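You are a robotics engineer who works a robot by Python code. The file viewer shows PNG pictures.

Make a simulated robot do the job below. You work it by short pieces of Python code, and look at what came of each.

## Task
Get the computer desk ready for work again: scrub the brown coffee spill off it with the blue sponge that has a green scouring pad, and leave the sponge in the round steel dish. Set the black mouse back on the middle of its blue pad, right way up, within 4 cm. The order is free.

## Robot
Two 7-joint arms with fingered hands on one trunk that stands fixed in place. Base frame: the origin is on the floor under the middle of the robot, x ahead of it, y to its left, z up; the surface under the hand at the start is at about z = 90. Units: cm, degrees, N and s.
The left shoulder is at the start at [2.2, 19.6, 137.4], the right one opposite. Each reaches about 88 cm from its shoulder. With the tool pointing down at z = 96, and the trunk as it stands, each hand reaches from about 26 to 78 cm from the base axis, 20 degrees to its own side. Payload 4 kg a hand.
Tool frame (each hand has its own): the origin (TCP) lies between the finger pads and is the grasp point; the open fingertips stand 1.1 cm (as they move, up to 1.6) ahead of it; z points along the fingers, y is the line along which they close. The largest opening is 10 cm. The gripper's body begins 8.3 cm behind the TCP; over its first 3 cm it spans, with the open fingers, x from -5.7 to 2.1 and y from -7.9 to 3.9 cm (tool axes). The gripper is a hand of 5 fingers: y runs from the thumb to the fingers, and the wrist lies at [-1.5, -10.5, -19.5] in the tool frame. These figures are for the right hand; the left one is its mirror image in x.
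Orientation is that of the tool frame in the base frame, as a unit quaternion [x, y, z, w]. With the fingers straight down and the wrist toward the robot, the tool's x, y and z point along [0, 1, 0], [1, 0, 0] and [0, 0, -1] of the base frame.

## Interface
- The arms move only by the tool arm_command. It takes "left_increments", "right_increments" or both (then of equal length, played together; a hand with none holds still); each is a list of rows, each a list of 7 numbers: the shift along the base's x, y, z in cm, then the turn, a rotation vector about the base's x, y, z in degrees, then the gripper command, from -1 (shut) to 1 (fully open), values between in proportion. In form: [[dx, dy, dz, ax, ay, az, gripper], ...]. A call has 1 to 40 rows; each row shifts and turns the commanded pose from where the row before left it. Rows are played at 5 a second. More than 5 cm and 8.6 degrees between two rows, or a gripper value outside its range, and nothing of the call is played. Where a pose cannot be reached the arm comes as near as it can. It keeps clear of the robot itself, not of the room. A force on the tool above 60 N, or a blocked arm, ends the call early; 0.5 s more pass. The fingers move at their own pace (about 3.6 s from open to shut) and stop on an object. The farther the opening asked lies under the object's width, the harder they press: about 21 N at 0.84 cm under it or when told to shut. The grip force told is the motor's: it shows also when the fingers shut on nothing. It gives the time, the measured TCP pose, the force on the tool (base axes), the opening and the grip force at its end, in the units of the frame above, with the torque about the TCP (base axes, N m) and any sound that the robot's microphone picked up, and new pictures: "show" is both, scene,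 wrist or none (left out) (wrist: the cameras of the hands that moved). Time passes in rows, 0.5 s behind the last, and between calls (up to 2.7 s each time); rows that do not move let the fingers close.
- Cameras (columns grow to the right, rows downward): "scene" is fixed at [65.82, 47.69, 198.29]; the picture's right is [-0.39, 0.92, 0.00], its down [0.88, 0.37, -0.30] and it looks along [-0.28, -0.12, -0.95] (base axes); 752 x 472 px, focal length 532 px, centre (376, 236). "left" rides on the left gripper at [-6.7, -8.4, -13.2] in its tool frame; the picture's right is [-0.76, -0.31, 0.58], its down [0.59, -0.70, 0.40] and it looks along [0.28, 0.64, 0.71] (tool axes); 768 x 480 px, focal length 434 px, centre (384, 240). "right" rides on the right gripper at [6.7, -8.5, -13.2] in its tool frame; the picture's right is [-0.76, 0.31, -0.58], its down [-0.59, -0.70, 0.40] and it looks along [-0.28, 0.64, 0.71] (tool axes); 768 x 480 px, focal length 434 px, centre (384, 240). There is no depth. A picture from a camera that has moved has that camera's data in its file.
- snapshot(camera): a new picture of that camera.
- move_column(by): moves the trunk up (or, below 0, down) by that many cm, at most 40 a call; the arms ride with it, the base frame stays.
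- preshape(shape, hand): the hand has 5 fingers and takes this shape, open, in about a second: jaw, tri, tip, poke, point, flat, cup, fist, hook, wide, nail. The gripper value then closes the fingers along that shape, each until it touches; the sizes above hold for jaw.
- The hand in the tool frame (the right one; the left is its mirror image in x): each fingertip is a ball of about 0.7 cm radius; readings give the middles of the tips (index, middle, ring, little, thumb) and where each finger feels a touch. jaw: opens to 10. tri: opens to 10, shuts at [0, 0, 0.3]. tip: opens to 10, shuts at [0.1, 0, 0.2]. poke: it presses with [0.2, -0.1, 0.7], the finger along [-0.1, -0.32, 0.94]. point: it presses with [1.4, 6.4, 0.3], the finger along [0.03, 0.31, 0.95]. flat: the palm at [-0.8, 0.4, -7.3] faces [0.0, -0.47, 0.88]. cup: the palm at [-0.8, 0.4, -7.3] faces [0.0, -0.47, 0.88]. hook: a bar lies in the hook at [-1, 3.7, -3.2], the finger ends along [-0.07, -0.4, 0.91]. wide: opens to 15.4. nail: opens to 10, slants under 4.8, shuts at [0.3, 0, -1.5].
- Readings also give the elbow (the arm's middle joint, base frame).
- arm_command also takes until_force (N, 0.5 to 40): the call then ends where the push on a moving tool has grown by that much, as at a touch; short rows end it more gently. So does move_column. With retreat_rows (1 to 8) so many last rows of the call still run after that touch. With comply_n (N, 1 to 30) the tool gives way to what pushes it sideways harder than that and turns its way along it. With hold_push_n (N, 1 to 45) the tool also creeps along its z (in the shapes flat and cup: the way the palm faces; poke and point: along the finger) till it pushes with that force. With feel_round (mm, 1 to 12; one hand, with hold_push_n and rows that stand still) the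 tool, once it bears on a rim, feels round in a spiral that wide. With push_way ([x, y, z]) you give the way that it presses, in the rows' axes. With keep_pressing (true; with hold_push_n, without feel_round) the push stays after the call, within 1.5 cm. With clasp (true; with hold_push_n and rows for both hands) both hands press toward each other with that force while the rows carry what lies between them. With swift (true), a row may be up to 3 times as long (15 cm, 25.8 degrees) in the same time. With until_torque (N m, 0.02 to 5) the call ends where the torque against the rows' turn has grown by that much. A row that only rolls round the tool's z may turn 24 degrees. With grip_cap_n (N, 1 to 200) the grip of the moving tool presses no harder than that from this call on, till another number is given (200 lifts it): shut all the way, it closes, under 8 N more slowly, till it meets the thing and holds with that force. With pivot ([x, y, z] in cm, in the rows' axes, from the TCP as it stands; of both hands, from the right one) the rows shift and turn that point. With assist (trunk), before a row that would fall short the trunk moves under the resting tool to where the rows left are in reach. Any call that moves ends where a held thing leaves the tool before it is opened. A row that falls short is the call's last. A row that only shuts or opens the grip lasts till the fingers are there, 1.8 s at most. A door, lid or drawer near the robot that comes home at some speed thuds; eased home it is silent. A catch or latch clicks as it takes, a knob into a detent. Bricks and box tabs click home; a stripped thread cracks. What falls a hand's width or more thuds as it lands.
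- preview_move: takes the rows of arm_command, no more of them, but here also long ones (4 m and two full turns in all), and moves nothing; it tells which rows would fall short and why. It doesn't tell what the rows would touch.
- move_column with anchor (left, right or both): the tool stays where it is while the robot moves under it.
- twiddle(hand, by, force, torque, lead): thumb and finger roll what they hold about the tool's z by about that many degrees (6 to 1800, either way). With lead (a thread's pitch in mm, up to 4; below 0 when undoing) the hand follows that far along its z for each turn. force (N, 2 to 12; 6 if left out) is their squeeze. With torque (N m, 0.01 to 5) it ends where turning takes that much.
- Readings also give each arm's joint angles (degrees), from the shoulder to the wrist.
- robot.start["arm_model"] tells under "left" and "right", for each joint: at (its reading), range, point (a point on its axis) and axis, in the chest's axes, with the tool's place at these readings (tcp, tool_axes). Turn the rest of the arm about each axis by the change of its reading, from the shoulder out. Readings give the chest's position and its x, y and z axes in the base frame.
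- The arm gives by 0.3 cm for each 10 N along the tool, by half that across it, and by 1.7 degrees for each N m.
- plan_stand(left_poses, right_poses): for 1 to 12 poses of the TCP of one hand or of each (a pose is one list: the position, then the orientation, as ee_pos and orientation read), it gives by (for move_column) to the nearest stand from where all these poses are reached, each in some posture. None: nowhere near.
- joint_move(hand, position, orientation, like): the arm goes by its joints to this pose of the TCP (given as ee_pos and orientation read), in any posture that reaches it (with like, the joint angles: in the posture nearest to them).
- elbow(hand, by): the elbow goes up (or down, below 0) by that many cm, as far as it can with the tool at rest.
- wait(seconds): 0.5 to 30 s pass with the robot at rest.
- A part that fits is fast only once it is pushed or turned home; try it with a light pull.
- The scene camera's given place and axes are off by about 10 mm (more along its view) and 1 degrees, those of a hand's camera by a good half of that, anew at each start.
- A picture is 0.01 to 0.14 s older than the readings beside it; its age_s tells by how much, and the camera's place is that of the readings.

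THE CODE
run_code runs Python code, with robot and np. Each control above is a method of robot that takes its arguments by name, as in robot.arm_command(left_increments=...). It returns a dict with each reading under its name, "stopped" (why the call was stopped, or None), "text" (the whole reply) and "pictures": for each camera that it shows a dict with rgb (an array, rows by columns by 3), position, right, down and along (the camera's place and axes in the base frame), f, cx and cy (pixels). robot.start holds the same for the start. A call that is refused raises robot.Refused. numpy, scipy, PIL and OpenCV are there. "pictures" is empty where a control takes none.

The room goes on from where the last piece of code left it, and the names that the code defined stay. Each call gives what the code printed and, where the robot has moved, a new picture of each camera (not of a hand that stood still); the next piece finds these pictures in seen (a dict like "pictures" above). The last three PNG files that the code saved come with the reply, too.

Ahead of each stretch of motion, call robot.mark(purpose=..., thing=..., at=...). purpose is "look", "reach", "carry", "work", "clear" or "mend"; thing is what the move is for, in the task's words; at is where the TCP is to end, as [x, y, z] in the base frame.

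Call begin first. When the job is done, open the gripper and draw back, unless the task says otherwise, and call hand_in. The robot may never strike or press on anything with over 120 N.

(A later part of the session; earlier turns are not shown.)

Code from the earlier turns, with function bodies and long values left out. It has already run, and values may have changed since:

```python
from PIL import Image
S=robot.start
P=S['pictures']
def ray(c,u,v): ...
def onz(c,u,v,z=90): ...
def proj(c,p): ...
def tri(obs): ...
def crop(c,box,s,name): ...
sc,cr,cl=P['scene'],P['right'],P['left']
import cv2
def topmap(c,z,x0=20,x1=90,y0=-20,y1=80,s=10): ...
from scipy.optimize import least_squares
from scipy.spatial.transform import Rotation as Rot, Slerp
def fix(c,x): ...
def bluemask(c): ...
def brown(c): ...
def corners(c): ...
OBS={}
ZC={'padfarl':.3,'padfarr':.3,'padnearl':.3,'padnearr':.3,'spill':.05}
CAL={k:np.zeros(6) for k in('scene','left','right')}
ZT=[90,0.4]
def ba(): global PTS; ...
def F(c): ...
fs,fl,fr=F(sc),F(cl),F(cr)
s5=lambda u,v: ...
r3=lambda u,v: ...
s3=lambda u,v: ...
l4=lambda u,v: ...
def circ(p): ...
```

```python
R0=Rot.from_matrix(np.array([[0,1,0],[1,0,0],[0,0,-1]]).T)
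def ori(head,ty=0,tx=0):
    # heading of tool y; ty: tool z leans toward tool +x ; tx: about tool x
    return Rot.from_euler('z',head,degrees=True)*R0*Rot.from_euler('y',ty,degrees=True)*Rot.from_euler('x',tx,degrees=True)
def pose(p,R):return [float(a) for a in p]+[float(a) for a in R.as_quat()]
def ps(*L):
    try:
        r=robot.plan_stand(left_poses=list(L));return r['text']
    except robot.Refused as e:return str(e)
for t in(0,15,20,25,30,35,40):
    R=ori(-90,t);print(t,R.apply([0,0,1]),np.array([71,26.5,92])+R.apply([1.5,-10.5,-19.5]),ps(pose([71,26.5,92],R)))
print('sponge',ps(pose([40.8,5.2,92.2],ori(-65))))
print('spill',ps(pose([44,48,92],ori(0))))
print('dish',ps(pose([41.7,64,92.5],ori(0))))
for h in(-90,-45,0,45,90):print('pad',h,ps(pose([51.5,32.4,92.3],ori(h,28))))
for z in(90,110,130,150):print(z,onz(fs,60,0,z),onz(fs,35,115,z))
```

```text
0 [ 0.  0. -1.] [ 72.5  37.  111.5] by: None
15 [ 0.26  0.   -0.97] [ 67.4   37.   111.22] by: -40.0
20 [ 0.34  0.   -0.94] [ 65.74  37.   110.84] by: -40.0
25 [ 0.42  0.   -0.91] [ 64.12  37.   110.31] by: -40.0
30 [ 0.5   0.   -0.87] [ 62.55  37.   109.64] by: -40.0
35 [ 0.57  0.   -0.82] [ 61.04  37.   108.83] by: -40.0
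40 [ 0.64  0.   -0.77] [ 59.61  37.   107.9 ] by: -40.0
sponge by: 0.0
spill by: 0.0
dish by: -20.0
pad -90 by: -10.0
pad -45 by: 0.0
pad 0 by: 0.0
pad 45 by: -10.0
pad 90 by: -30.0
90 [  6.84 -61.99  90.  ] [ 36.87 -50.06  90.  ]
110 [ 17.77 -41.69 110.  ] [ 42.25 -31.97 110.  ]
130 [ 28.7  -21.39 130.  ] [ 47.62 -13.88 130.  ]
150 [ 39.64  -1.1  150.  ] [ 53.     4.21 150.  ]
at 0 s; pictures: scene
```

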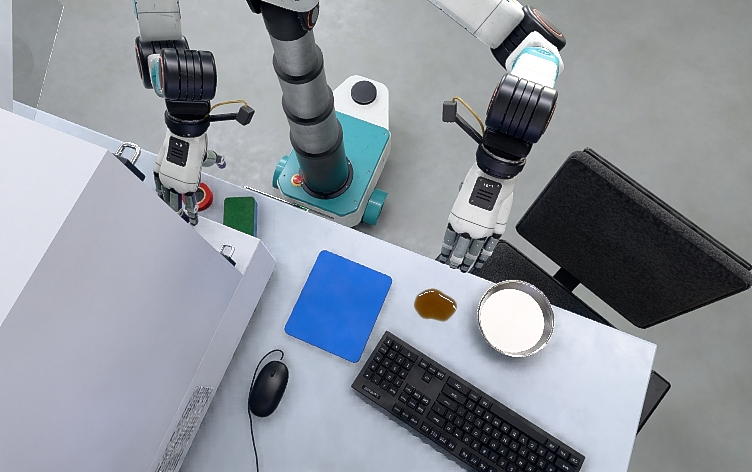

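```python
AM=S['arm_model']
def fk(q,hand='left',chest=(0.19,-0.02,137.38),axes=None):
    m=AM[hand];R=np.eye(3);t=np.zeros(3);pts=[]
    for i in range(7):
        p=np.array(m['point'][i]);a=np.array(m['axis'][i]);a=a/np.linalg.norm(a)
        pts.append(R@p+t)
        Ri=Rot.from_rotvec(a*np.radians(q[i]-m['at'][i])).as_matrix()
        t=R@(p-Ri@p)+t;R=R@Ri
    A=np.array(axes if axes is not None else S['chest axes']).T;c=np.array(chest)
    return A@(R@np.array(m['tcp'])+t)+c,Rot.from_matrix(A@R@np.array(m['tool_axes']).T),np.array(pts)@A.T+c
print(fk(S['left_joint angles'])[0],fk(S['left_joint angles'])[2][3])
def ik(p,R,q0,hand='left',dz=0,w=0.003):
    rg=np.array(AM[hand]['range']);q0=np.clip(q0,rg[:,0]+.5,rg[:,1]-.5);ch=(0.19,-0.02,137.38+dz)
    def r(q):
        a,b,_=fk(q,hand,ch);return np.r_[a-p,np.degrees((b*R.inv()).as_rotvec())*.3,(q-q0)*w]
    s=least_squares(r,q0,bounds=(rg[:,0],rg[:,1]));return s.x,np.linalg.norm(s.fun[:6]),fk(s.x,hand,ch)[2][3]
cur=S
def getpose(h='left'):return np.array(cur[h+'_ee_pos']),Rot.from_quat(cur[h+'_orientation'])
def prev(L,h='left'):
    p,R=getpose(h);rows=[]
    for p2,R2 in L:
        rows.append([*(np.array(p2)-p),*np.degrees((R2*R.inv()).as_rotvec()),1]);p,R=np.array(p2),R2
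    return robot.preview_move(**{h+'_increments':[[float(a) for a in r] for r in rows]})['text']
for t in(30,40,50):print(t,prev([([70,26.5,100],ori(-90,t)),([71,26.5,92],ori(-90,t))]))
print(prev([([39,6,104],ori(-65)),([40.8,5.2,92.2],ori(-65)),([39,6,100],ori(-65)),([44,48,98],ori(0)),([44,48,92],ori(0)),([44,48,100],ori(0)),([41.7,64,100],ori(0)),([41.7,64,92.5],ori(0))]))
q0=np.array(S['left_joint angles'])
for dz in(0,-10,-20,-30):
    print('dz',dz)
    for n,p,R in[('sp',[40.8,5.2,92.2],ori(-65)),('spill',[44,48,92],ori(0)),('dish',[41.7,64,92.5],ori(0)),('m30',[71,26.5,92],ori(-90,30)),('m40',[71,26.5,92],ori(-90,40)),('pad',[51.5,32.4,92.3],ori(-90,30))]:
        print(n,*ik(np.array(p),R,q0,dz=dz))
```

```text
[ 37.1   49.52 119.91] [  1.27  49.37 120.13]
30 left hand would fall short: row 2 (row 2: the arm is stretched; short by 4.6 cm and 0.0 degrees; the last pose is in reach with the trunk moved by -5.0 cm; with assist the robot looks for a place from which the rows are in reach)
left fingertips at the last pose, as now bent (base frame): [[70.4, 21.0, 91.7], [72.1, 20.8, 92.2], [73.3, 20.7, 93.4], [73.6, 21.2, 96.0], [71.1, 32.3, 91.8]]
40 every row is in reach
left fingertips at the last pose, as now bent (base frame): [[70.5, 21.0, 91.6], [72.0, 20.8, 92.4], [73.1, 20.7, 93.8], [72.9, 21.2, 96.4], [71.1, 32.3, 91.8]]
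50 every row is in reach
left fingertips at the last pose, as now bent (base frame): [[70.5, 21.0, 91.6], [71.9, 20.8, 92.6], [72.7, 20.7, 94.2], [72.1, 21.2, 96.7], [71.2, 32.3, 91.8]]
left hand would fall short: row 1 (row 1: the arm would meet the other arm; short by 1.7 cm and 2.0 degrees; another posture of the arm reaches the last pose; with assist the robot looks for a place from which the rows are in reach)
left fingertips at the last pose, as now bent (base frame): [[47.1, 63.4, 92.5], [47.3, 65.1, 92.1], [47.4, 66.8, 92.5], [46.9, 68.3, 94.6], [35.8, 64.0, 92.2]]
dz 0
sp [  8.62  17.57 -22.7  107.33  42.29 -77.31 -36.57] 0.002022719259342885 [  9.63  28.8  105.05]
spill [ -4.17  36.76  16.79  91.46  45.39 -60.57 -14.35] 0.0015496834334480715 [  2.88  40.81 110.27]
dish [  5.87  45.2   25.23  61.05  61.33 -61.32 -43.69] 0.005096200556391512 [  7.09  44.83 114.49]
m30 [  59.99   13.21   11.28   10.88   46.35  -60.65 -136.55] 1.6666691913950875 [ 32.35  27.98 123.09]
m40 [  57.53   13.56   14.88   11.77   51.64  -58.83 -147.64] 0.43865987809499124 [ 31.6   28.37 121.82]
pad [  13.48   30.11    3.67   80.     70.58  -76.43 -111.34] 0.006106227221197391 [ 11.78  36.95 109.24]
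dz -10
sp [ 16.22  19.56 -22.22 118.41  46.45 -90.09 -25.3 ] 0.00224864267998996 [13.75 29.97 96.66]
spill [ -4.05  44.34  20.36 102.41  49.43 -71.71  -5.6 ] 0.001075467951824442 [  3.13  44.31 103.43]
dish [  1.64  52.22  28.37  73.79  63.56 -70.08 -32.13] 0.00339167827658463 [  5.24  47.58 107.56]
m30 [  58.85   15.84    0.76   30.53   52.09  -75.89 -120.  ] 0.024437319612477654 [ 31.86  28.96 112.68]
m40 [  48.63   17.55   -0.43   46.17   59.04  -71.37 -121.48] 0.01257842292203277 [ 28.57  29.88 107.82]
pad [ 16.01  35.7    4.54  92.13  73.54 -83.45 -98.02] 0.004857334642791258 [ 12.51  39.79 101.49]
dz -20
sp [  28.09   19.29  -20.98  124.39   53.75 -102.55  -14.16] 0.00267977665784626 [19.86 29.87 89.68]
spill [ -0.17  53.51  23.02 108.12  56.53 -81.33   1.68] 0.0010754676606282057 [ 4.74 47.86 97.9 ]
dish [  1.92  60.44  30.97  79.72  67.7  -78.25 -24.43] 0.0030338234311451883 [  5.16  50.19 101.88]
m30 [  60.69   18.82   -4.01   45.02   55.17  -85.38 -106.73] 0.013467164928881321 [ 31.92  30.43 103.86]
m40 [  52.21   20.88   -3.78   57.63   59.86  -79.25 -108.62] 0.009186455234372393 [29.27 31.6  99.87]
pad [ 23.6   39.73   5.46  98.67  77.09 -91.78 -86.91] 0.004257961475105282 [15.24 41.72 94.47]
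dz -30
sp [  43.03   16.99  -19.16  124.78   63.09 -113.4    -3.25] 0.0030719796499444176 [26.67 28.63 84.94]
spill [  7.42  65.44  21.89 108.59  66.66 -87.29   8.24] 0.002251323832095191 [ 6.56 51.25 94.59]
dish [  5.34  71.41  29.61  79.94  75.14 -83.58 -18.81] 0.0040507205034005815 [ 5.6  52.57 98.13]
m30 [ 68.94  19.78  -5.42  47.48  55.31 -92.86 -99.56] 0.012813040329243446 [33.4  30.9  98.32]
m40 [  60.55   22.31   -5.21   60.76   59.78  -86.78 -100.51] 0.008724645631469099 [31.28 32.33 94.13]
pad [  36.26   41.54    4.94   99.95   80.34 -101.28  -77.52] 0.00423059062532298 [19.54 42.52 88.46]
at 0 s; pictures: scene
```

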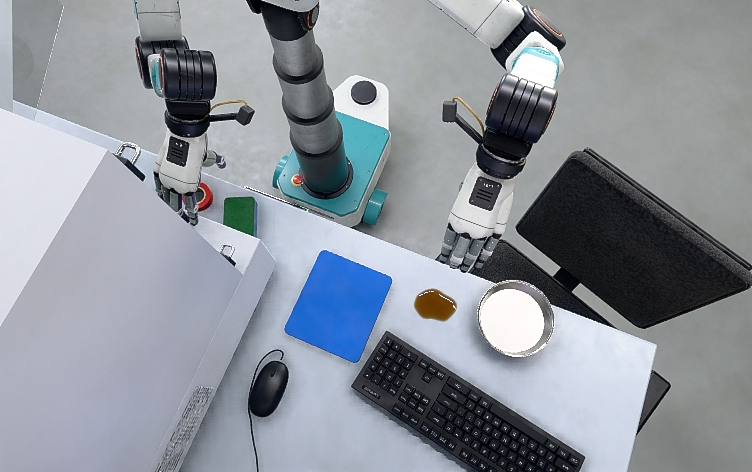

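```python
from scipy.interpolate import BSpline
def path(h,pts,R1=None,g0=1,g1=None,v=3.6,w=6.5,n=None,rspan=(0,1),gspan=(0,1),start=None):
    p0,Rs=start if start is not None else getpose(h);R1=Rs if R1 is None else R1;g1=g0 if g1 is None else g1
    C=np.array([p0]+[np.array(p,float) for p in pts]);k=min(2,len(C)-1)
    t=np.r_[[0]*k,np.linspace(0,1,len(C)-k+1),[1]*k];X=BSpline(t,C,k)(np.linspace(0,1,400))
    L=np.r_[0,np.cumsum(np.linalg.norm(np.diff(X,axis=0),axis=1))]+np.linspace(0,1e-6,400)
    rv=(R1*Rs.inv()).as_rotvec();ang=np.degrees(np.linalg.norm(rv))
    if n is None:n=int(np.ceil(max(L[-1]/v,ang/w/(rspan[1]-rspan[0]),2)*1.34))
    tt=(np.arange(n)+.5)/n;vel=np.minimum(1,np.minimum(tt,1-tt)/.25);s=np.r_[0,np.cumsum(vel)]/vel.sum()
    Q=np.array([np.interp(s*L[-1],L,X[:,i]) for i in range(3)]).T
    a=np.clip((s-rspan[0])/(rspan[1]-rspan[0]),0,1);g=g0+(g1-g0)*np.clip((s-gspan[0])/(gspan[1]-gspan[0]),0,1)
    return [[float(x) for x in(*(Q[i+1]-Q[i]),*np.degrees(rv*(a[i+1]-a[i])),g[i+1])] for i in range(n)]
G=lambda cm:cm/5-1
def show(r,h='left'):
    global cur
    cur={**cur,**r}
    print('\n'.join(l for l in r['text'].split('\n') if h=='both' or not l.startswith('right_')))
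Lr=path('left',[[56,36,118],[69,27.5,112]],ori(-90,30),1,G(8.6),n=20,rspan=(0,.95))
Rr=path('right',[[35,2,115],[33,-22,114]],None,1,n=20)
print(np.linalg.norm(np.array(Lr)[:,:3],axis=1).max(),np.linalg.norm(np.array(Lr)[:,3:6],axis=1).max())
print(robot.preview_move(left_increments=Lr,right_increments=Rr)['text'])
print(ik(np.array([33,-22,114]),ori(0),np.array(S['right_joint angles']),'right'))
print('handle',tri([(fs,228,245),(fr,330,35)]))
```

```text
2.640733987987055 6.585330927456709
right hand would fall short: row 4, 5, 6, 7, 8, 9, 10, 11, 12, 13, 14, 15, 16, 17, 18 (row 4: the arm would meet the robot's body; short by 0.9 cm and 0.0 degrees; the last pose is in reach with the trunk moved by 15.0 cm; with assist the robot looks for a place from which the rows are in reach)
left fingertips at the last pose, as now bent (base frame): [[68.4, 22.0, 111.7], [70.1, 21.8, 112.2], [71.3, 21.7, 113.4], [71.6, 22.2, 116.0], [69.1, 33.3, 111.8]]
right fingertips at the last pose, as now bent (base frame): [[38.4, -21.4, 114.0], [38.6, -23.1, 113.6], [38.5, -24.8, 114.0], [38.1, -26.3, 116.1], [27.1, -22.0, 113.7]]
(array([  15.07,   38.77,   -4.05,  144.  ,   43.49, -115.  ,   37.63]), np.float64(3.509364246810374), array([ 11.86, -40.99, 112.13]))
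handle (array([ 52.59,  15.06, 114.95]), [array([-1.5, -0.2]), array([-6. , -1.9])])
at 0 s; pictures: scene
```

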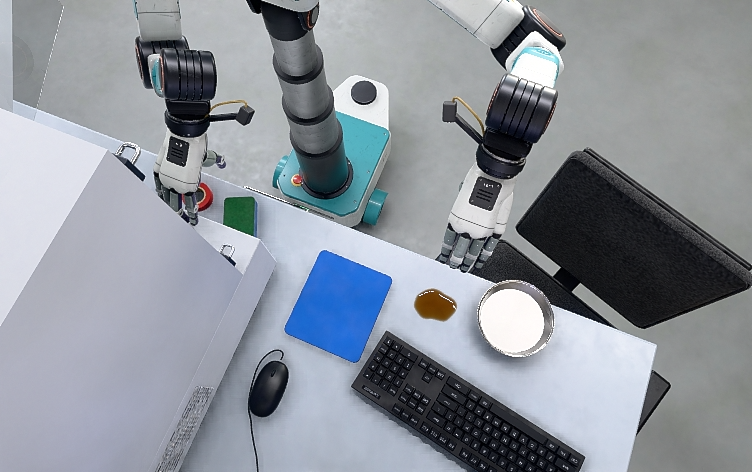

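```python
for pts,R in[([[40,-4,112.5],[37,-21,109]],ori(25)),([[41,-5,112.5],[38,-21,109]],ori(0)),([[41,-5,112.5],[37,-19,109]],ori(40)),([[43,-8,112.5],[38,-24,109]],ori(0))]:
    Rr=path('right',pts,R,1,n=20)
    print(robot.preview_move(left_increments=Lr,right_increments=Rr)['text'].replace('\n',' | '))
    print(ik(np.array(pts[-1]),R,np.array(S['right_joint angles']),'right'))
```

```text
every row is in reach | left fingertips at the last pose, as now bent (base frame): [[68.4, 22.0, 111.7], [70.1, 21.8, 112.2], [71.3, 21.7, 113.4], [71.6, 22.2, 116.0], [69.1, 33.3, 111.8]] | right fingertips at the last pose, as now bent (base frame): [[41.6, -18.1, 109.0], [42.5, -19.6, 108.6], [43.2, -21.1, 109.0], [43.5, -22.7, 111.1], [31.6, -23.5, 108.7]]
(array([   2.97,   22.17,    6.3 ,  140.09,   37.87, -102.92,   -3.08]), np.float64(0.004823268788959053), array([  6.55, -32.92, 105.9 ]))
every row is in reach | left fingertips at the last pose, as now bent (base frame): [[68.4, 22.0, 111.7], [70.1, 21.8, 112.2], [71.3, 21.7, 113.4], [71.6, 22.2, 116.0], [69.1, 33.3, 111.8]] | right fingertips at the last pose, as now bent (base frame): [[43.4, -20.4, 109.0], [43.6, -22.1, 108.6], [43.6, -23.8, 109.0], [43.2, -25.3, 111.1], [32.1, -21.0, 108.7]]
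(array([   4.6 ,   22.24,   -3.33,  142.66,   17.32, -106.18,   20.31]), np.float64(0.0035726601721261294), array([  7.47, -32.49, 105.86]))
every row is in reach | left fingertips at the last pose, as now bent (base frame): [[68.4, 22.0, 111.7], [70.1, 21.8, 112.2], [71.3, 21.7, 113.4], [71.6, 22.2, 116.0], [69.1, 33.3, 111.8]] | right fingertips at the last pose, as now bent (base frame): [[40.7, -15.0, 109.0], [41.9, -16.2, 108.6], [43.0, -17.5, 109.0], [43.7, -18.9, 111.1], [32.4, -22.8, 108.7]]
(array([   5.78,   21.72,    5.3 ,  136.83,   46.39, -104.11,  -13.87]), np.float64(0.004967624567651391), array([  8.1 , -32.62, 106.03]))
every row is in reach | left fingertips at the last pose, as now bent (base frame): [[68.4, 22.0, 111.7], [70.1, 21.8, 112.2], [71.3, 21.7, 113.4], [71.6, 22.2, 116.0], [69.1, 33.3, 111.8]] | right fingertips at the last pose, as now bent (base frame): [[43.4, -23.4, 109.0], [43.6, -25.1, 108.6], [43.6, -26.8, 109.0], [43.2, -28.3, 111.1], [32.1, -24.0, 108.7]]
(array([   2.67,   21.8 ,    4.  ,  141.75,   20.87, -105.06,   15.09]), np.float64(0.003956261038381483), array([  6.39, -32.6 , 105.75]))
at 0 s; pictures: scene
```

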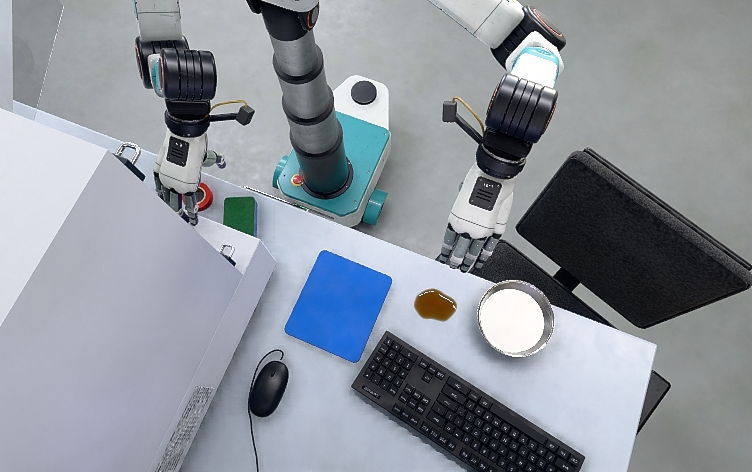

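```python
Rr=path('right',[[39.5,-4,113],[37,-22,109.5]],ori(20),1,n=20)
t=robot.preview_move(left_increments=Lr,right_increments=Rr)['text'];print(t)
assert t.startswith('every')
robot.mark(purpose='reach',thing='black mouse',at=[71.2,26.5,92.0])
r=robot.preshape(shape='tri',hand='left')
show(robot.arm_command(left_increments=Lr,right_increments=Rr),'both')
```

```text
right hand would fall short: row 12, 13, 14, 15, 16 (row 12: the arm would meet the robot's body; short by 2.0 cm and 1.0 degrees; another posture of the arm reaches the last pose; with assist the robot looks for a place from which the rows are in reach)
left fingertips at the last pose, as now bent (base frame): [[68.4, 22.0, 111.7], [70.1, 21.8, 112.2], [71.3, 21.7, 113.4], [71.6, 22.2, 116.0], [69.1, 33.3, 111.8]]
right fingertips at the last pose, as now bent (base frame): [[41.8, -19.6, 109.5], [42.6, -21.1, 109.1], [43.2, -22.7, 109.5], [43.3, -24.2, 111.7], [31.4, -24.0, 109.2]]
Traceback (most recent call last):
  File "code11", line 4, in <module>
    assert t.startswith('every')
           ~~~~~~~~~~~~^^^^^^^^^
AssertionError
at 0 s; pictures: scene
```

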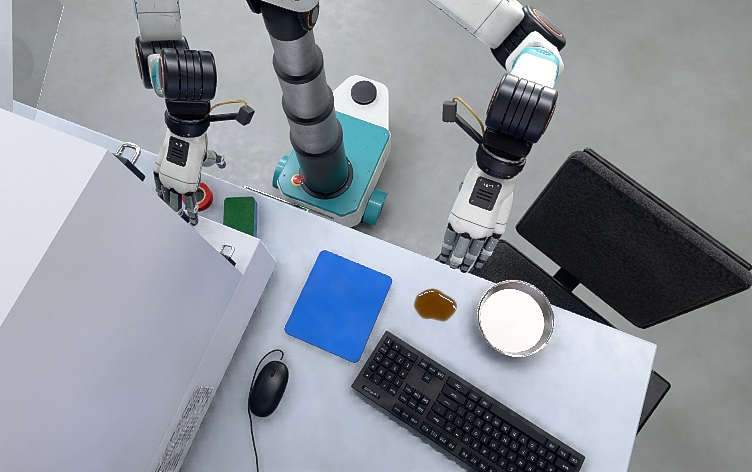

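```python
Rr=path('right',[[41.5,-5,112.5],[38,-21,109]],ori(30),1,n=20)
t=robot.preview_move(left_increments=Lr,right_increments=Rr)['text'];print(t)
assert t.startswith('every')
robot.mark(purpose='reach',thing='black mouse',at=[71.2,26.5,92.0])
r=robot.preshape(shape='tri',hand='left')
show(robot.arm_command(left_increments=Lr,right_increments=Rr),'both')
```

```text
every row is in reach
left fingertips at the last pose, as now bent (base frame): [[68.4, 22.0, 111.7], [70.1, 21.8, 112.2], [71.3, 21.7, 113.4], [71.6, 22.2, 116.0], [69.1, 33.3, 111.8]]
right fingertips at the last pose, as now bent (base frame): [[42.3, -17.7, 109.0], [43.3, -19.1, 108.6], [44.2, -20.6, 109.0], [44.6, -22.1, 111.1], [32.8, -23.9, 108.7]]
t: 4.3
left_ee_pos: [60.13, 33.51, 115.14]
left_orientation: [0.961, 0.185, 0.207, -0.001]
left_wrist_force: [0.7, -0.1, -0.1]
left_wrist_torque: [-0.01, -0.03, -0.03]
left_opening: 7.88
left_finger_force: 8.1
left_shape: tri
left_fingertips: [[-0.88, 4.75, 0.27], [0.97, 4.35, 0.59], [2.35, -1.71, -4.53], [3.17, -1.67, -5.33], [-0.01, -3.86, 0.4]]
left_joint angles: [42.3, 46.9, -17.6, 84.0, 78.0, -75.1, -65.9]
left_elbow: [20.56, 44.15, 121.23]
right_ee_pos: [39.75, -13.3, 110.81]
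right_orientation: [0.557, 0.831, 0.002, 0.001]
right_wrist_force: [-0.3, -0.6, -0.2]
right_wrist_torque: [-0.02, -0.03, 0.0]
right_opening: 9.98
right_finger_force: 0.1
right_shape: jaw
right_fingertips: [[0.58, 5.55, -0.02], [-1.07, 5.7, 0.39], [-2.8, 5.77, -0.04], [-4.25, 5.23, -2.06], [0.0, -5.78, 0.35]]
right_joint angles: [17.9, 31.6, -19.6, 138.8, 33.2, -99.8, 22.3]
right_elbow: [14.06, -36.81, 109.92]
left joints allow a turn about the tool's z of: [130.0, -280.0]
right joints allow a turn about the tool's z of: [30.0, -230.0]
the right forearm leant on something, up to 20 N
trunk travel left (down, up): [-57.0, 17.6]
chest position: [0.14, -0.01, 137.33]
chest axes: [[1.0, 0.0034, -0.0073], [-0.0034, 1.0, 0.0001], [0.0073, 0.0, 1.0]]
stops so far: 1
stopped in row 15 (right hand): the arm was blocked; the commanded pose is now the measured one
at 5 s; pictures: scene, right, left
```

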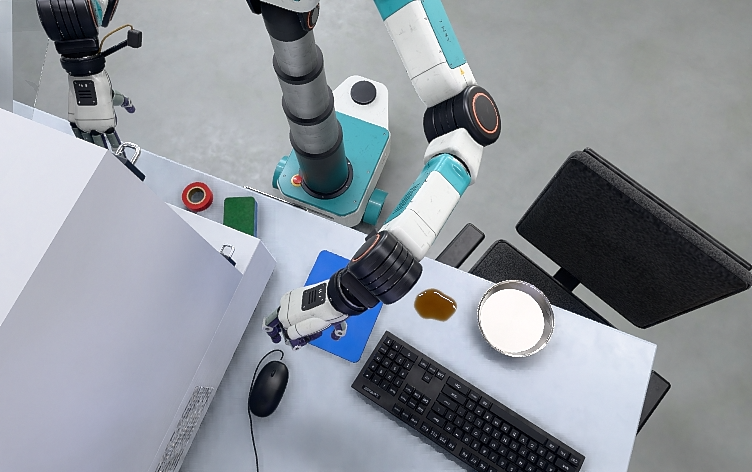

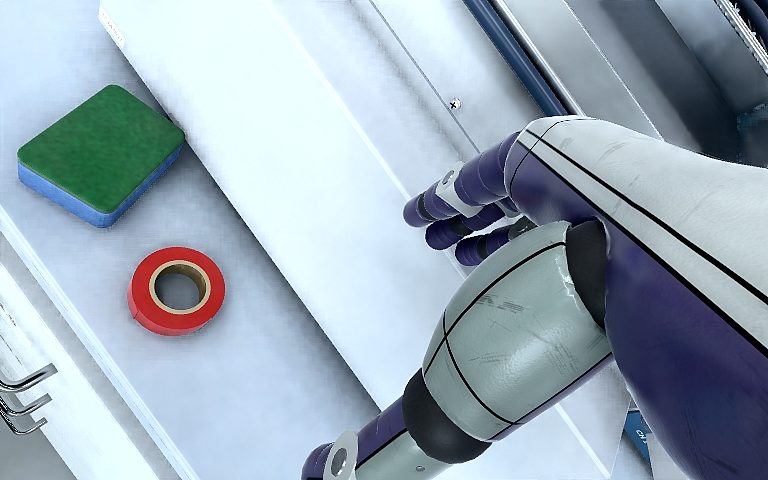

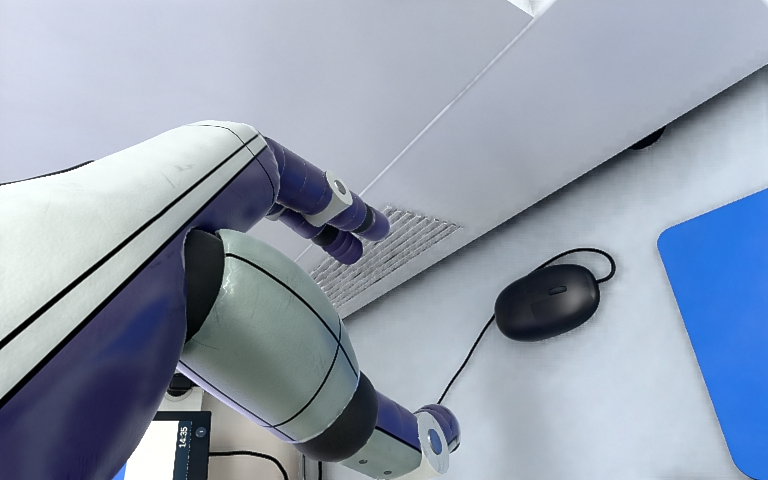

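```python
def keep():
    d={k:dict(v,name=k) for k,v in seen.items()};return d
V1=keep()
a=np.hstack([sc['rgb'][0:170,0:150],V1['scene']['rgb'][0:170,0:150]])
Image.fromarray(np.clip((a.astype(float)-110)*2.2,0,255).astype('u1')).resize((1500,850),Image.BICUBIC).save('a.png')
p,R,J=fk(cur['right_joint angles'],'right');print(J,[proj(fs,j) for j in J])
for px in[(60,0),(62,20),(35,115),(12,0),(12,100)]:print(px,[onz(fs,*px,z) for z in(0,50,90,110)])
```

```text
[[  2.15 -12.57 137.4 ]
 [  2.14 -19.67 137.39]
 [  4.77 -25.06 129.02]
 [ 13.79 -36.78 109.85]
 [ 20.89 -31.27 115.46]
 [ 30.26 -18.73 130.25]
 [ 33.36 -17.48 125.88]] [array([ 172.29, -148.55]), array([ 132.4 , -160.46]), array([ 119.26, -109.02]), array([91.43, -7.23]), array([81.75,  8.27]), array([68.46, 11.65]), array([80.26, 47.87])]
(60, 0) [array([ -42.34, -153.34,    0.  ]), array([ -15.02, -102.59,   50.  ]), array([  6.84, -61.99,  90.  ]), array([ 17.77, -41.69, 110.  ])]
(62, 20) [array([ -33.21, -146.61,    0.  ]), array([ -8.19, -97.56,  50.  ]), array([ 11.83, -58.32,  90.  ]), array([ 21.84, -38.7 , 110.  ])]
(35, 115) [array([  12.68, -131.48,    0.  ]), array([ 26.12, -86.25,  50.  ]), array([ 36.87, -50.06,  90.  ]), array([ 42.25, -31.97, 110.  ])]
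(12, 0) [array([ -34.34, -173.97,    0.  ]), array([  -9.03, -118.01,   50.  ]), array([ 11.21, -73.25,  90.  ]), array([ 21.34, -50.87, 110.  ])]
(12, 100) [array([  10.09, -144.69,    0.  ]), array([ 24.18, -96.13,  50.  ]), array([ 35.46, -57.28,  90.  ]), array([ 41.09, -37.85, 110.  ])]
at 5 s; pictures: a.png
```

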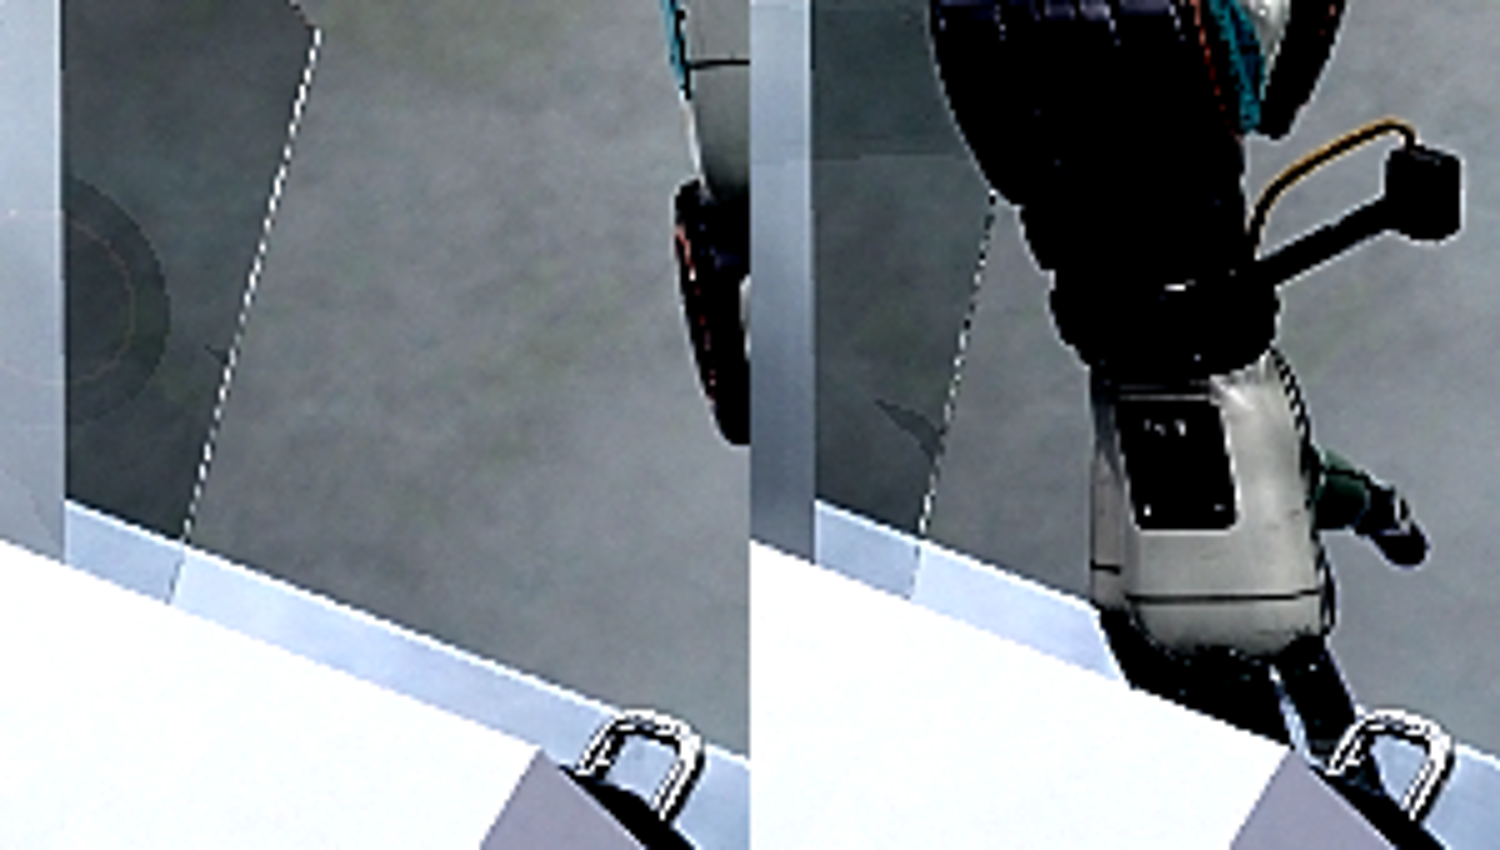

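```python
cap=np.array(S['right_elbow'])+5.5*np.array([.61,-.7185,.334]);m=onz(fs,10,61,cap[2]);print(cap,m,(cap+m)/2)
for z in(112,114,116,118):
    a,b=onz(fs,63.5,7,z),onz(fs,34,119,z);c,d=onz(fs,48,40,z),onz(fs,32,119,z)
    print(z,'before',a,b,np.degrees(np.arctan2(*(b-a)[1::-1])),'after',c,d,np.degrees(np.arctan2(*(d-c)[1::-1])))
f1=F(V1['right']);print('machine right end',onz(f1,612,478,108),onz(f1,628,405,108))
sh,el,wr=J[1],J[3],J[5];ax=(wr-sh)/np.linalg.norm(wr-sh)
for a in(0,5,10,15,20,25):
    e=sh+Rot.from_rotvec(ax*np.radians(a)).apply(el-sh);print(a,e,e+(wr-e)*.33)
crop(V1['right'],(0,60,260,350),4,'a.png');crop(V1['left'],(420,200,768,480),3,'b.png')
```

```text
[ 25.84 -18.83 111.94] [ 34.55 -41.09 111.94] [ 30.19 -29.96 111.94]
112 before [ 20.07 -38.11 112.  ] [ 43.56 -29.88 112.  ] 19.312627279314274 after [ 27.83 -36.79 112.  ] [ 43.7  -30.22 112.  ] 22.50287491466947
114 before [ 21.13 -36.12 114.  ] [ 44.08 -28.07 114.  ] 19.31262727931426 after [ 28.72 -34.83 114.  ] [ 44.21 -28.41 114.  ] 22.502874914669487
116 before [ 22.2  -34.12 116.  ] [ 44.6  -26.27 116.  ] 19.3126272793143 after [ 29.6  -32.87 116.  ] [ 44.73 -26.6  116.  ] 22.502874914669526
118 before [ 23.26 -32.13 118.  ] [ 45.12 -24.47 118.  ] 19.312627279314274 after [ 30.49 -30.9  118.  ] [ 45.25 -24.79 118.  ] 22.502874914669555
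machine right end [ 48.16 -29.35 108.  ] [ 53.93 -29.15 108.  ]
0 [ 13.79 -36.78 109.85] [ 19.23 -30.82 116.58]
5 [ 13.37 -34.64 108.46] [ 18.94 -29.39 115.65]
10 [ 12.99 -32.38 107.26] [ 18.69 -27.87 114.85]
15 [ 12.65 -30.01 106.26] [ 18.46 -26.29 114.18]
20 [ 12.37 -27.57 105.46] [ 18.27 -24.65 113.64]
25 [ 12.14 -25.06 104.86] [ 18.12 -22.97 113.24]
at 5 s; pictures: a.png, b.png
```

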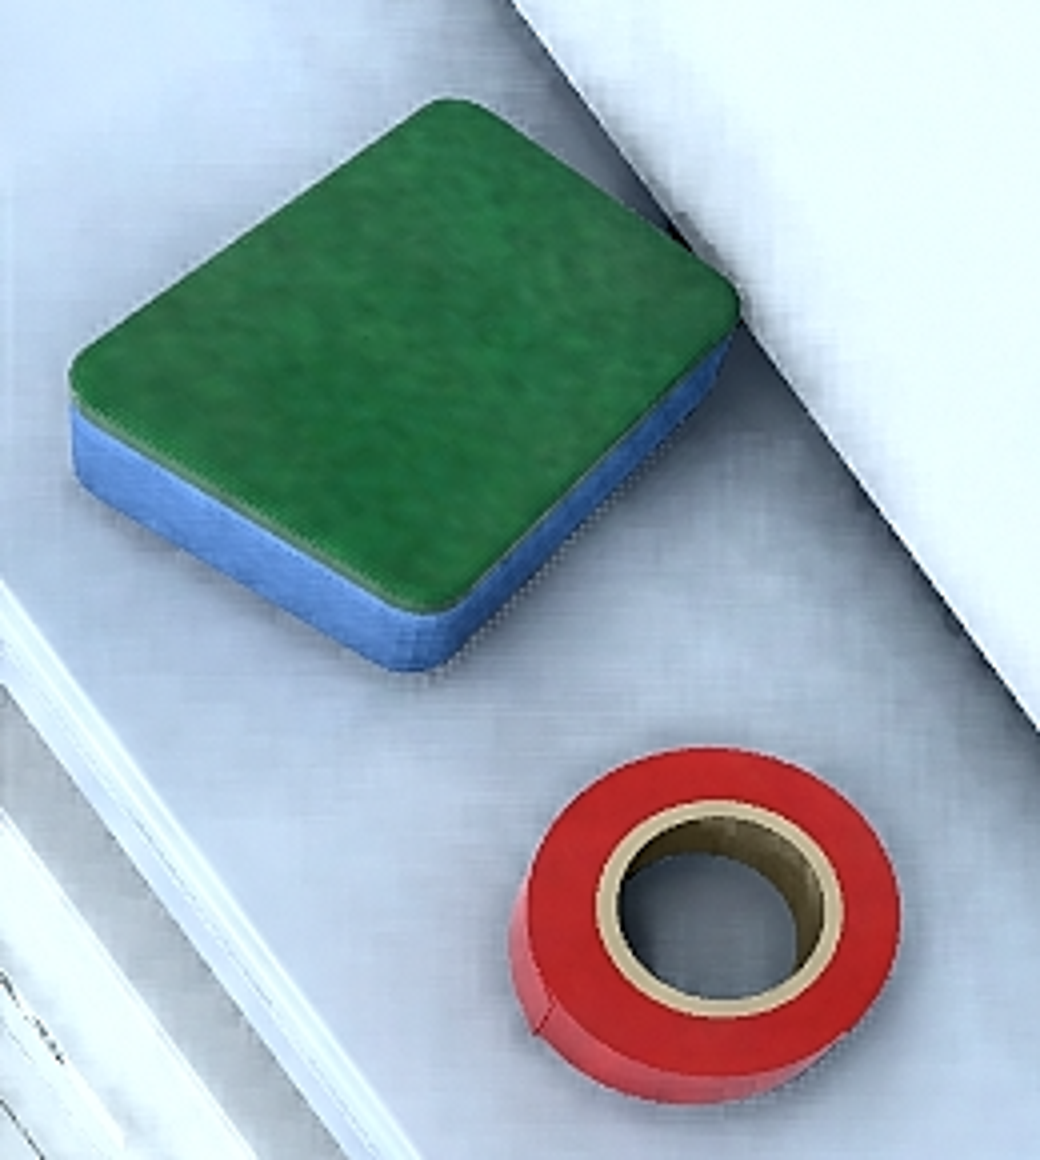

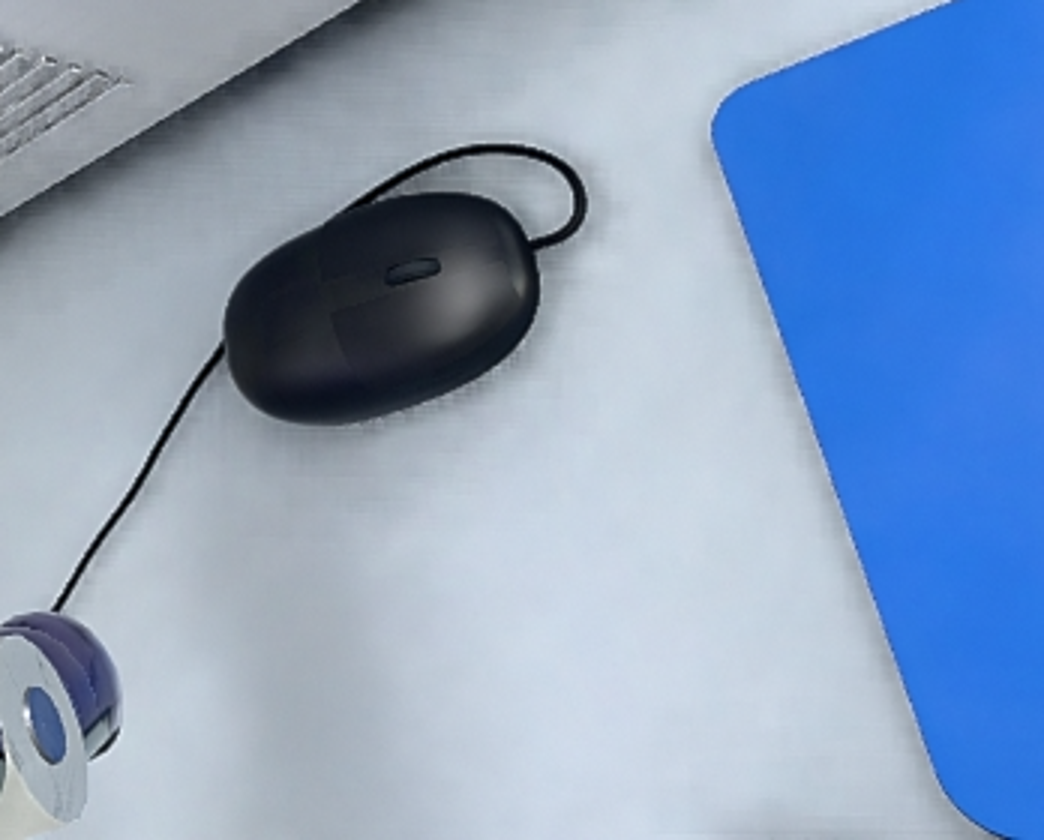

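```python
robot.mark(purpose='mend',thing='right forearm off the open glass door',at=cur['right_ee_pos'])
show(robot.elbow(hand='right',by=-4.5),'both')
```

```text
t: 6.0
left_ee_pos: [60.41, 33.15, 115.02]
left_orientation: [0.961, 0.182, 0.206, 0.0]
left_wrist_force: [0.8, 0.3, 0.2]
left_wrist_torque: [0.0, 0.01, 0.05]
left_opening: 8.71
left_finger_force: 0.0
left_shape: tri
left_fingertips: [[-0.9, 5.03, 0.25], [0.96, 5.08, 0.28], [2.3, -1.64, -4.07], [3.33, -1.57, -4.9], [0.03, -5.26, 0.36]]
left_joint angles: [42.6, 46.6, -17.8, 83.8, 78.0, -75.3, -66.0]
left_elbow: [20.5, 43.96, 121.09]
right_ee_pos: [39.63, -13.49, 110.62]
right_orientation: [0.56, 0.829, 0.001, 0.001]
right_wrist_force: [0.0, 0.0, 0.3]
right_wrist_torque: [0.01, 0.01, 0.04]
right_opening: 9.98
right_finger_force: 0.1
right_shape: jaw
right_fingertips: [[0.58, 5.55, -0.02], [-1.07, 5.7, 0.39], [-2.8, 5.77, -0.04], [-4.25, 5.23, -2.06], [0.0, -5.78, 0.35]]
right_joint angles: [12.9, 14.0, -8.7, 138.7, 23.3, -109.0, 4.7]
right_elbow: [12.22, -27.56, 105.51]
the right forearm leant on something, up to 7 N
trunk travel left (down, up): [-57.0, 17.6]
chest position: [0.29, -0.08, 137.33]
chest axes: [[1.0, 0.0005, -0.0083], [-0.0005, 1.0, 0.0002], [0.0084, -0.0002, 1.0]]
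stops so far: 1
at 6 s; pictures: scene, left
```

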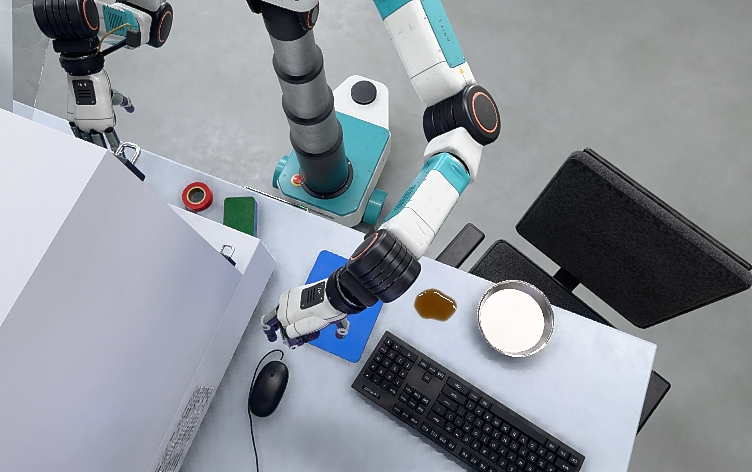

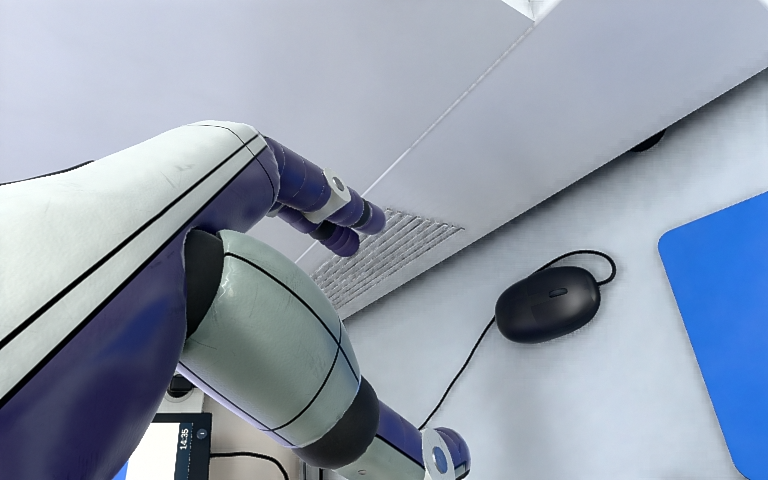

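```python
V2=keep()
a=np.hstack([c['rgb'][0:130,0:90] for c in(sc,V1['scene'],V2['scene'])])
Image.fromarray(np.clip((a.astype(float)-110)*2.2,0,255).astype('u1')).resize((1350,650),Image.BICUBIC).save('a.png')
c=V2['left'];k=corners(F(c));print(k,[onz(F(c),*p,90.3) for p in k.values()])
print(proj(F(c),PTS['wheel']),proj(F(c),PTS['cord']))
Image.fromarray(np.hstack([topmap(c_,91.3,60,82,14,36,24) for c_ in(fs,F(c))])).save('b.png')
Image.fromarray(np.hstack([topmap(c_,93.1,32,54,-8,14,20) for c_ in(fs,fr,F(V1['right']))])).save('c.png')
```

```text
{'farr': array([653.46, 236.37])} [array([60.53, 24.11, 90.3 ])]
[554.33 292.41] [595.23 284.3 ]
at 6 s; pictures: a.png, b.png, c.png
```

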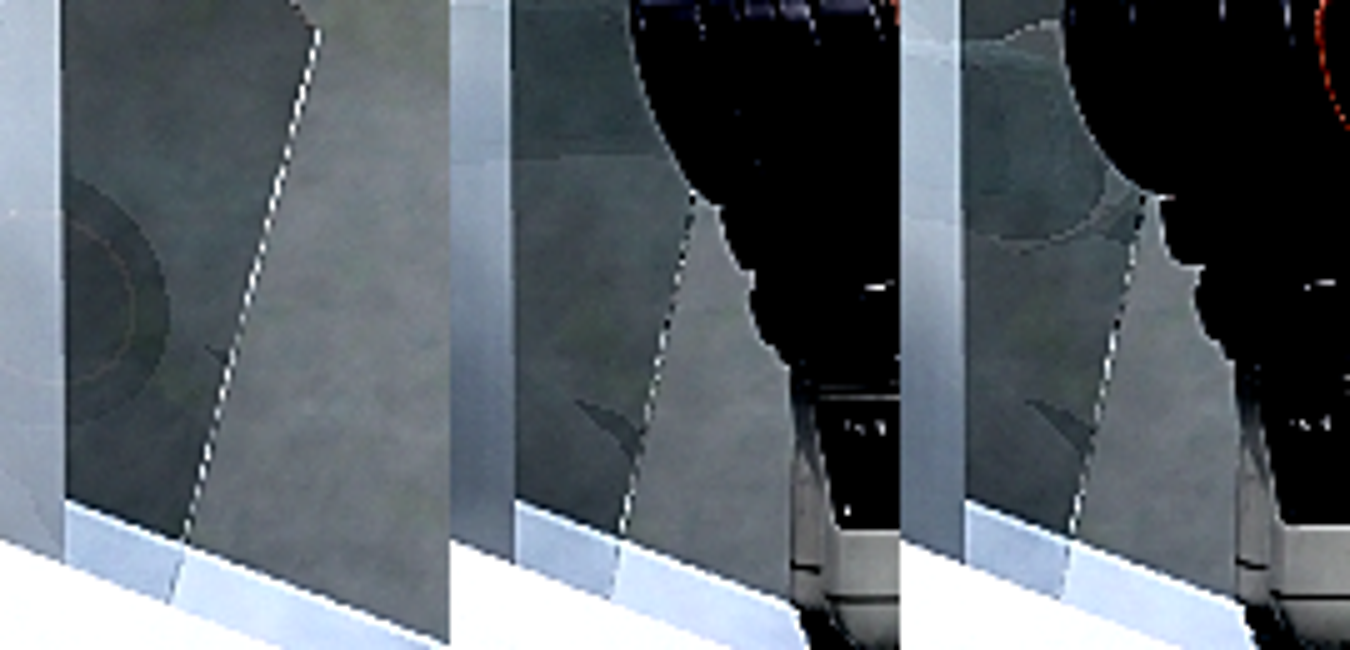

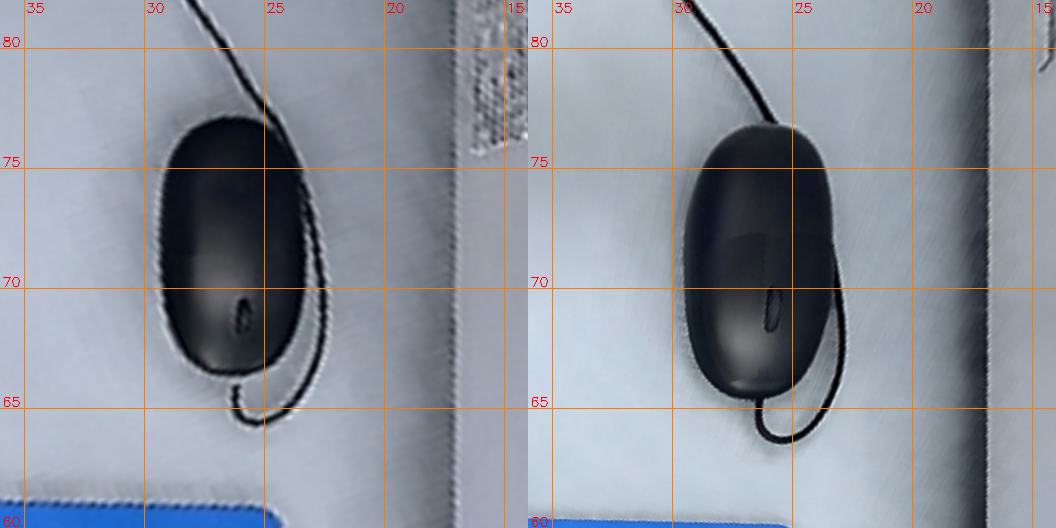

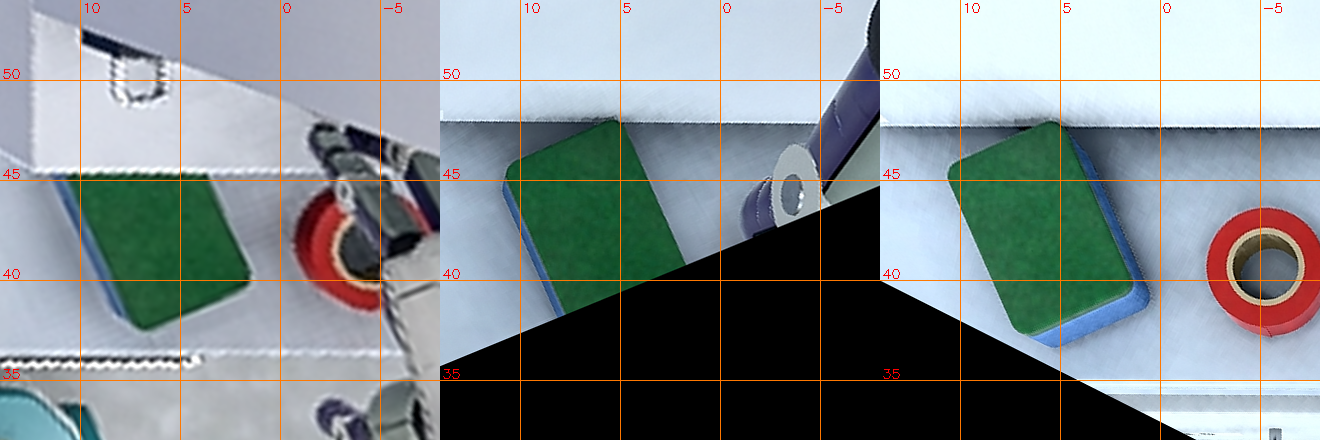

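```python
robot.mark(purpose='reach',thing='black mouse',at=[71.3,26.25,91.9])
show(robot.move_column(by=-10),'both')
assert not cur['stopped']
RM=ori(-91,30,-2.5)
def go(rows,check=True,**kw):
    if check:
        t=robot.preview_move(left_increments=rows)['text']
        assert t.startswith('every'),t
    r=robot.arm_command(left_increments=rows,**kw);show(r);return r
print(prev([([70.7,26.3,96.5],RM),([71.3,26.25,91.9],RM)]))
r=go(path('left',[[69.5,26.8,102],[70.9,26.3,96]],RM,G(8.6),v=2.5,w=4,rspan=(0,.85)))
```

```text
t: 7.8
left_ee_pos: [60.67, 33.42, 105.13]
left_orientation: [0.961, 0.182, 0.206, 0.0]
left_wrist_force: [0.0, 0.4, -1.0]
left_wrist_torque: [-0.04, 0.02, 0.0]
left_opening: 8.71
left_finger_force: 0.0
left_shape: tri
left_fingertips: [[-0.9, 5.03, 0.25], [0.96, 5.08, 0.28], [2.3, -1.64, -4.07], [3.33, -1.57, -4.9], [0.03, -5.26, 0.36]]
left_joint angles: [42.5, 47.0, -16.4, 85.4, 77.9, -75.8, -65.4]
left_elbow: [20.87, 44.0, 111.21]
right_ee_pos: [39.96, -13.34, 100.74]
right_orientation: [0.56, 0.829, 0.001, 0.001]
right_wrist_force: [0.0, 0.5, -0.6]
right_wrist_torque: [0.0, 0.01, -0.02]
right_opening: 9.98
right_finger_force: 0.0
right_shape: jaw
right_fingertips: [[0.58, 5.55, -0.02], [-1.07, 5.7, 0.39], [-2.8, 5.77, -0.04], [-4.25, 5.23, -2.06], [0.0, -5.78, 0.35]]
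right_joint angles: [16.2, 25.3, -15.1, 140.0, 29.8, -104.1, 16.5]
right_elbow: [13.66, -34.14, 97.67]
trunk travel left (down, up): [-47.0, 27.6]
chest position: [1.14, 0.04, 127.4]
chest axes: [[0.9995, 0.0, -0.0305], [0.0, 1.0, -0.0001], [0.0305, 0.0001, 0.9995]]
stops so far: 1
every row is in reach
left fingertips at the last pose, as now bent (base frame): [[70.2, 21.1, 91.4], [71.8, 21.0, 92.3], [71.0, 27.9, 96.5], [71.5, 27.9, 97.7], [71.4, 31.3, 91.4]]
t: 10.3
left_ee_pos: [70.62, 25.89, 95.98]
left_orientation: [0.966, -0.013, 0.258, 0.025]
left_wrist_force: [-0.5, 0.2, 0.2]
left_wrist_torque: [0.0, -0.02, -0.02]
left_opening: 8.01
left_finger_force: 0.1
left_shape: tri
left_fingertips: [[-0.89, 4.93, 0.27], [0.9, 4.98, 0.29], [2.3, -1.64, -4.07], [3.33, -1.57, -4.9], [0.01, -5.11, 0.32]]
left_joint angles: [59.8, 25.9, -25.4, 41.3, 79.3, -74.3, -110.5]
left_elbow: [30.9, 33.58, 112.99]
left joints allow a turn about the tool's z of: [20.0, -240.0]
trunk travel left (down, up): [-47.0, 27.6]
chest position: [0.93, -0.1, 127.29]
chest axes: [[0.9996, -0.0008, -0.0298], [0.0008, 1.0, -0.0001], [0.0298, 0.0, 0.9996]]
stops so far: 1
at 11 s; pictures: scene, right, left
```

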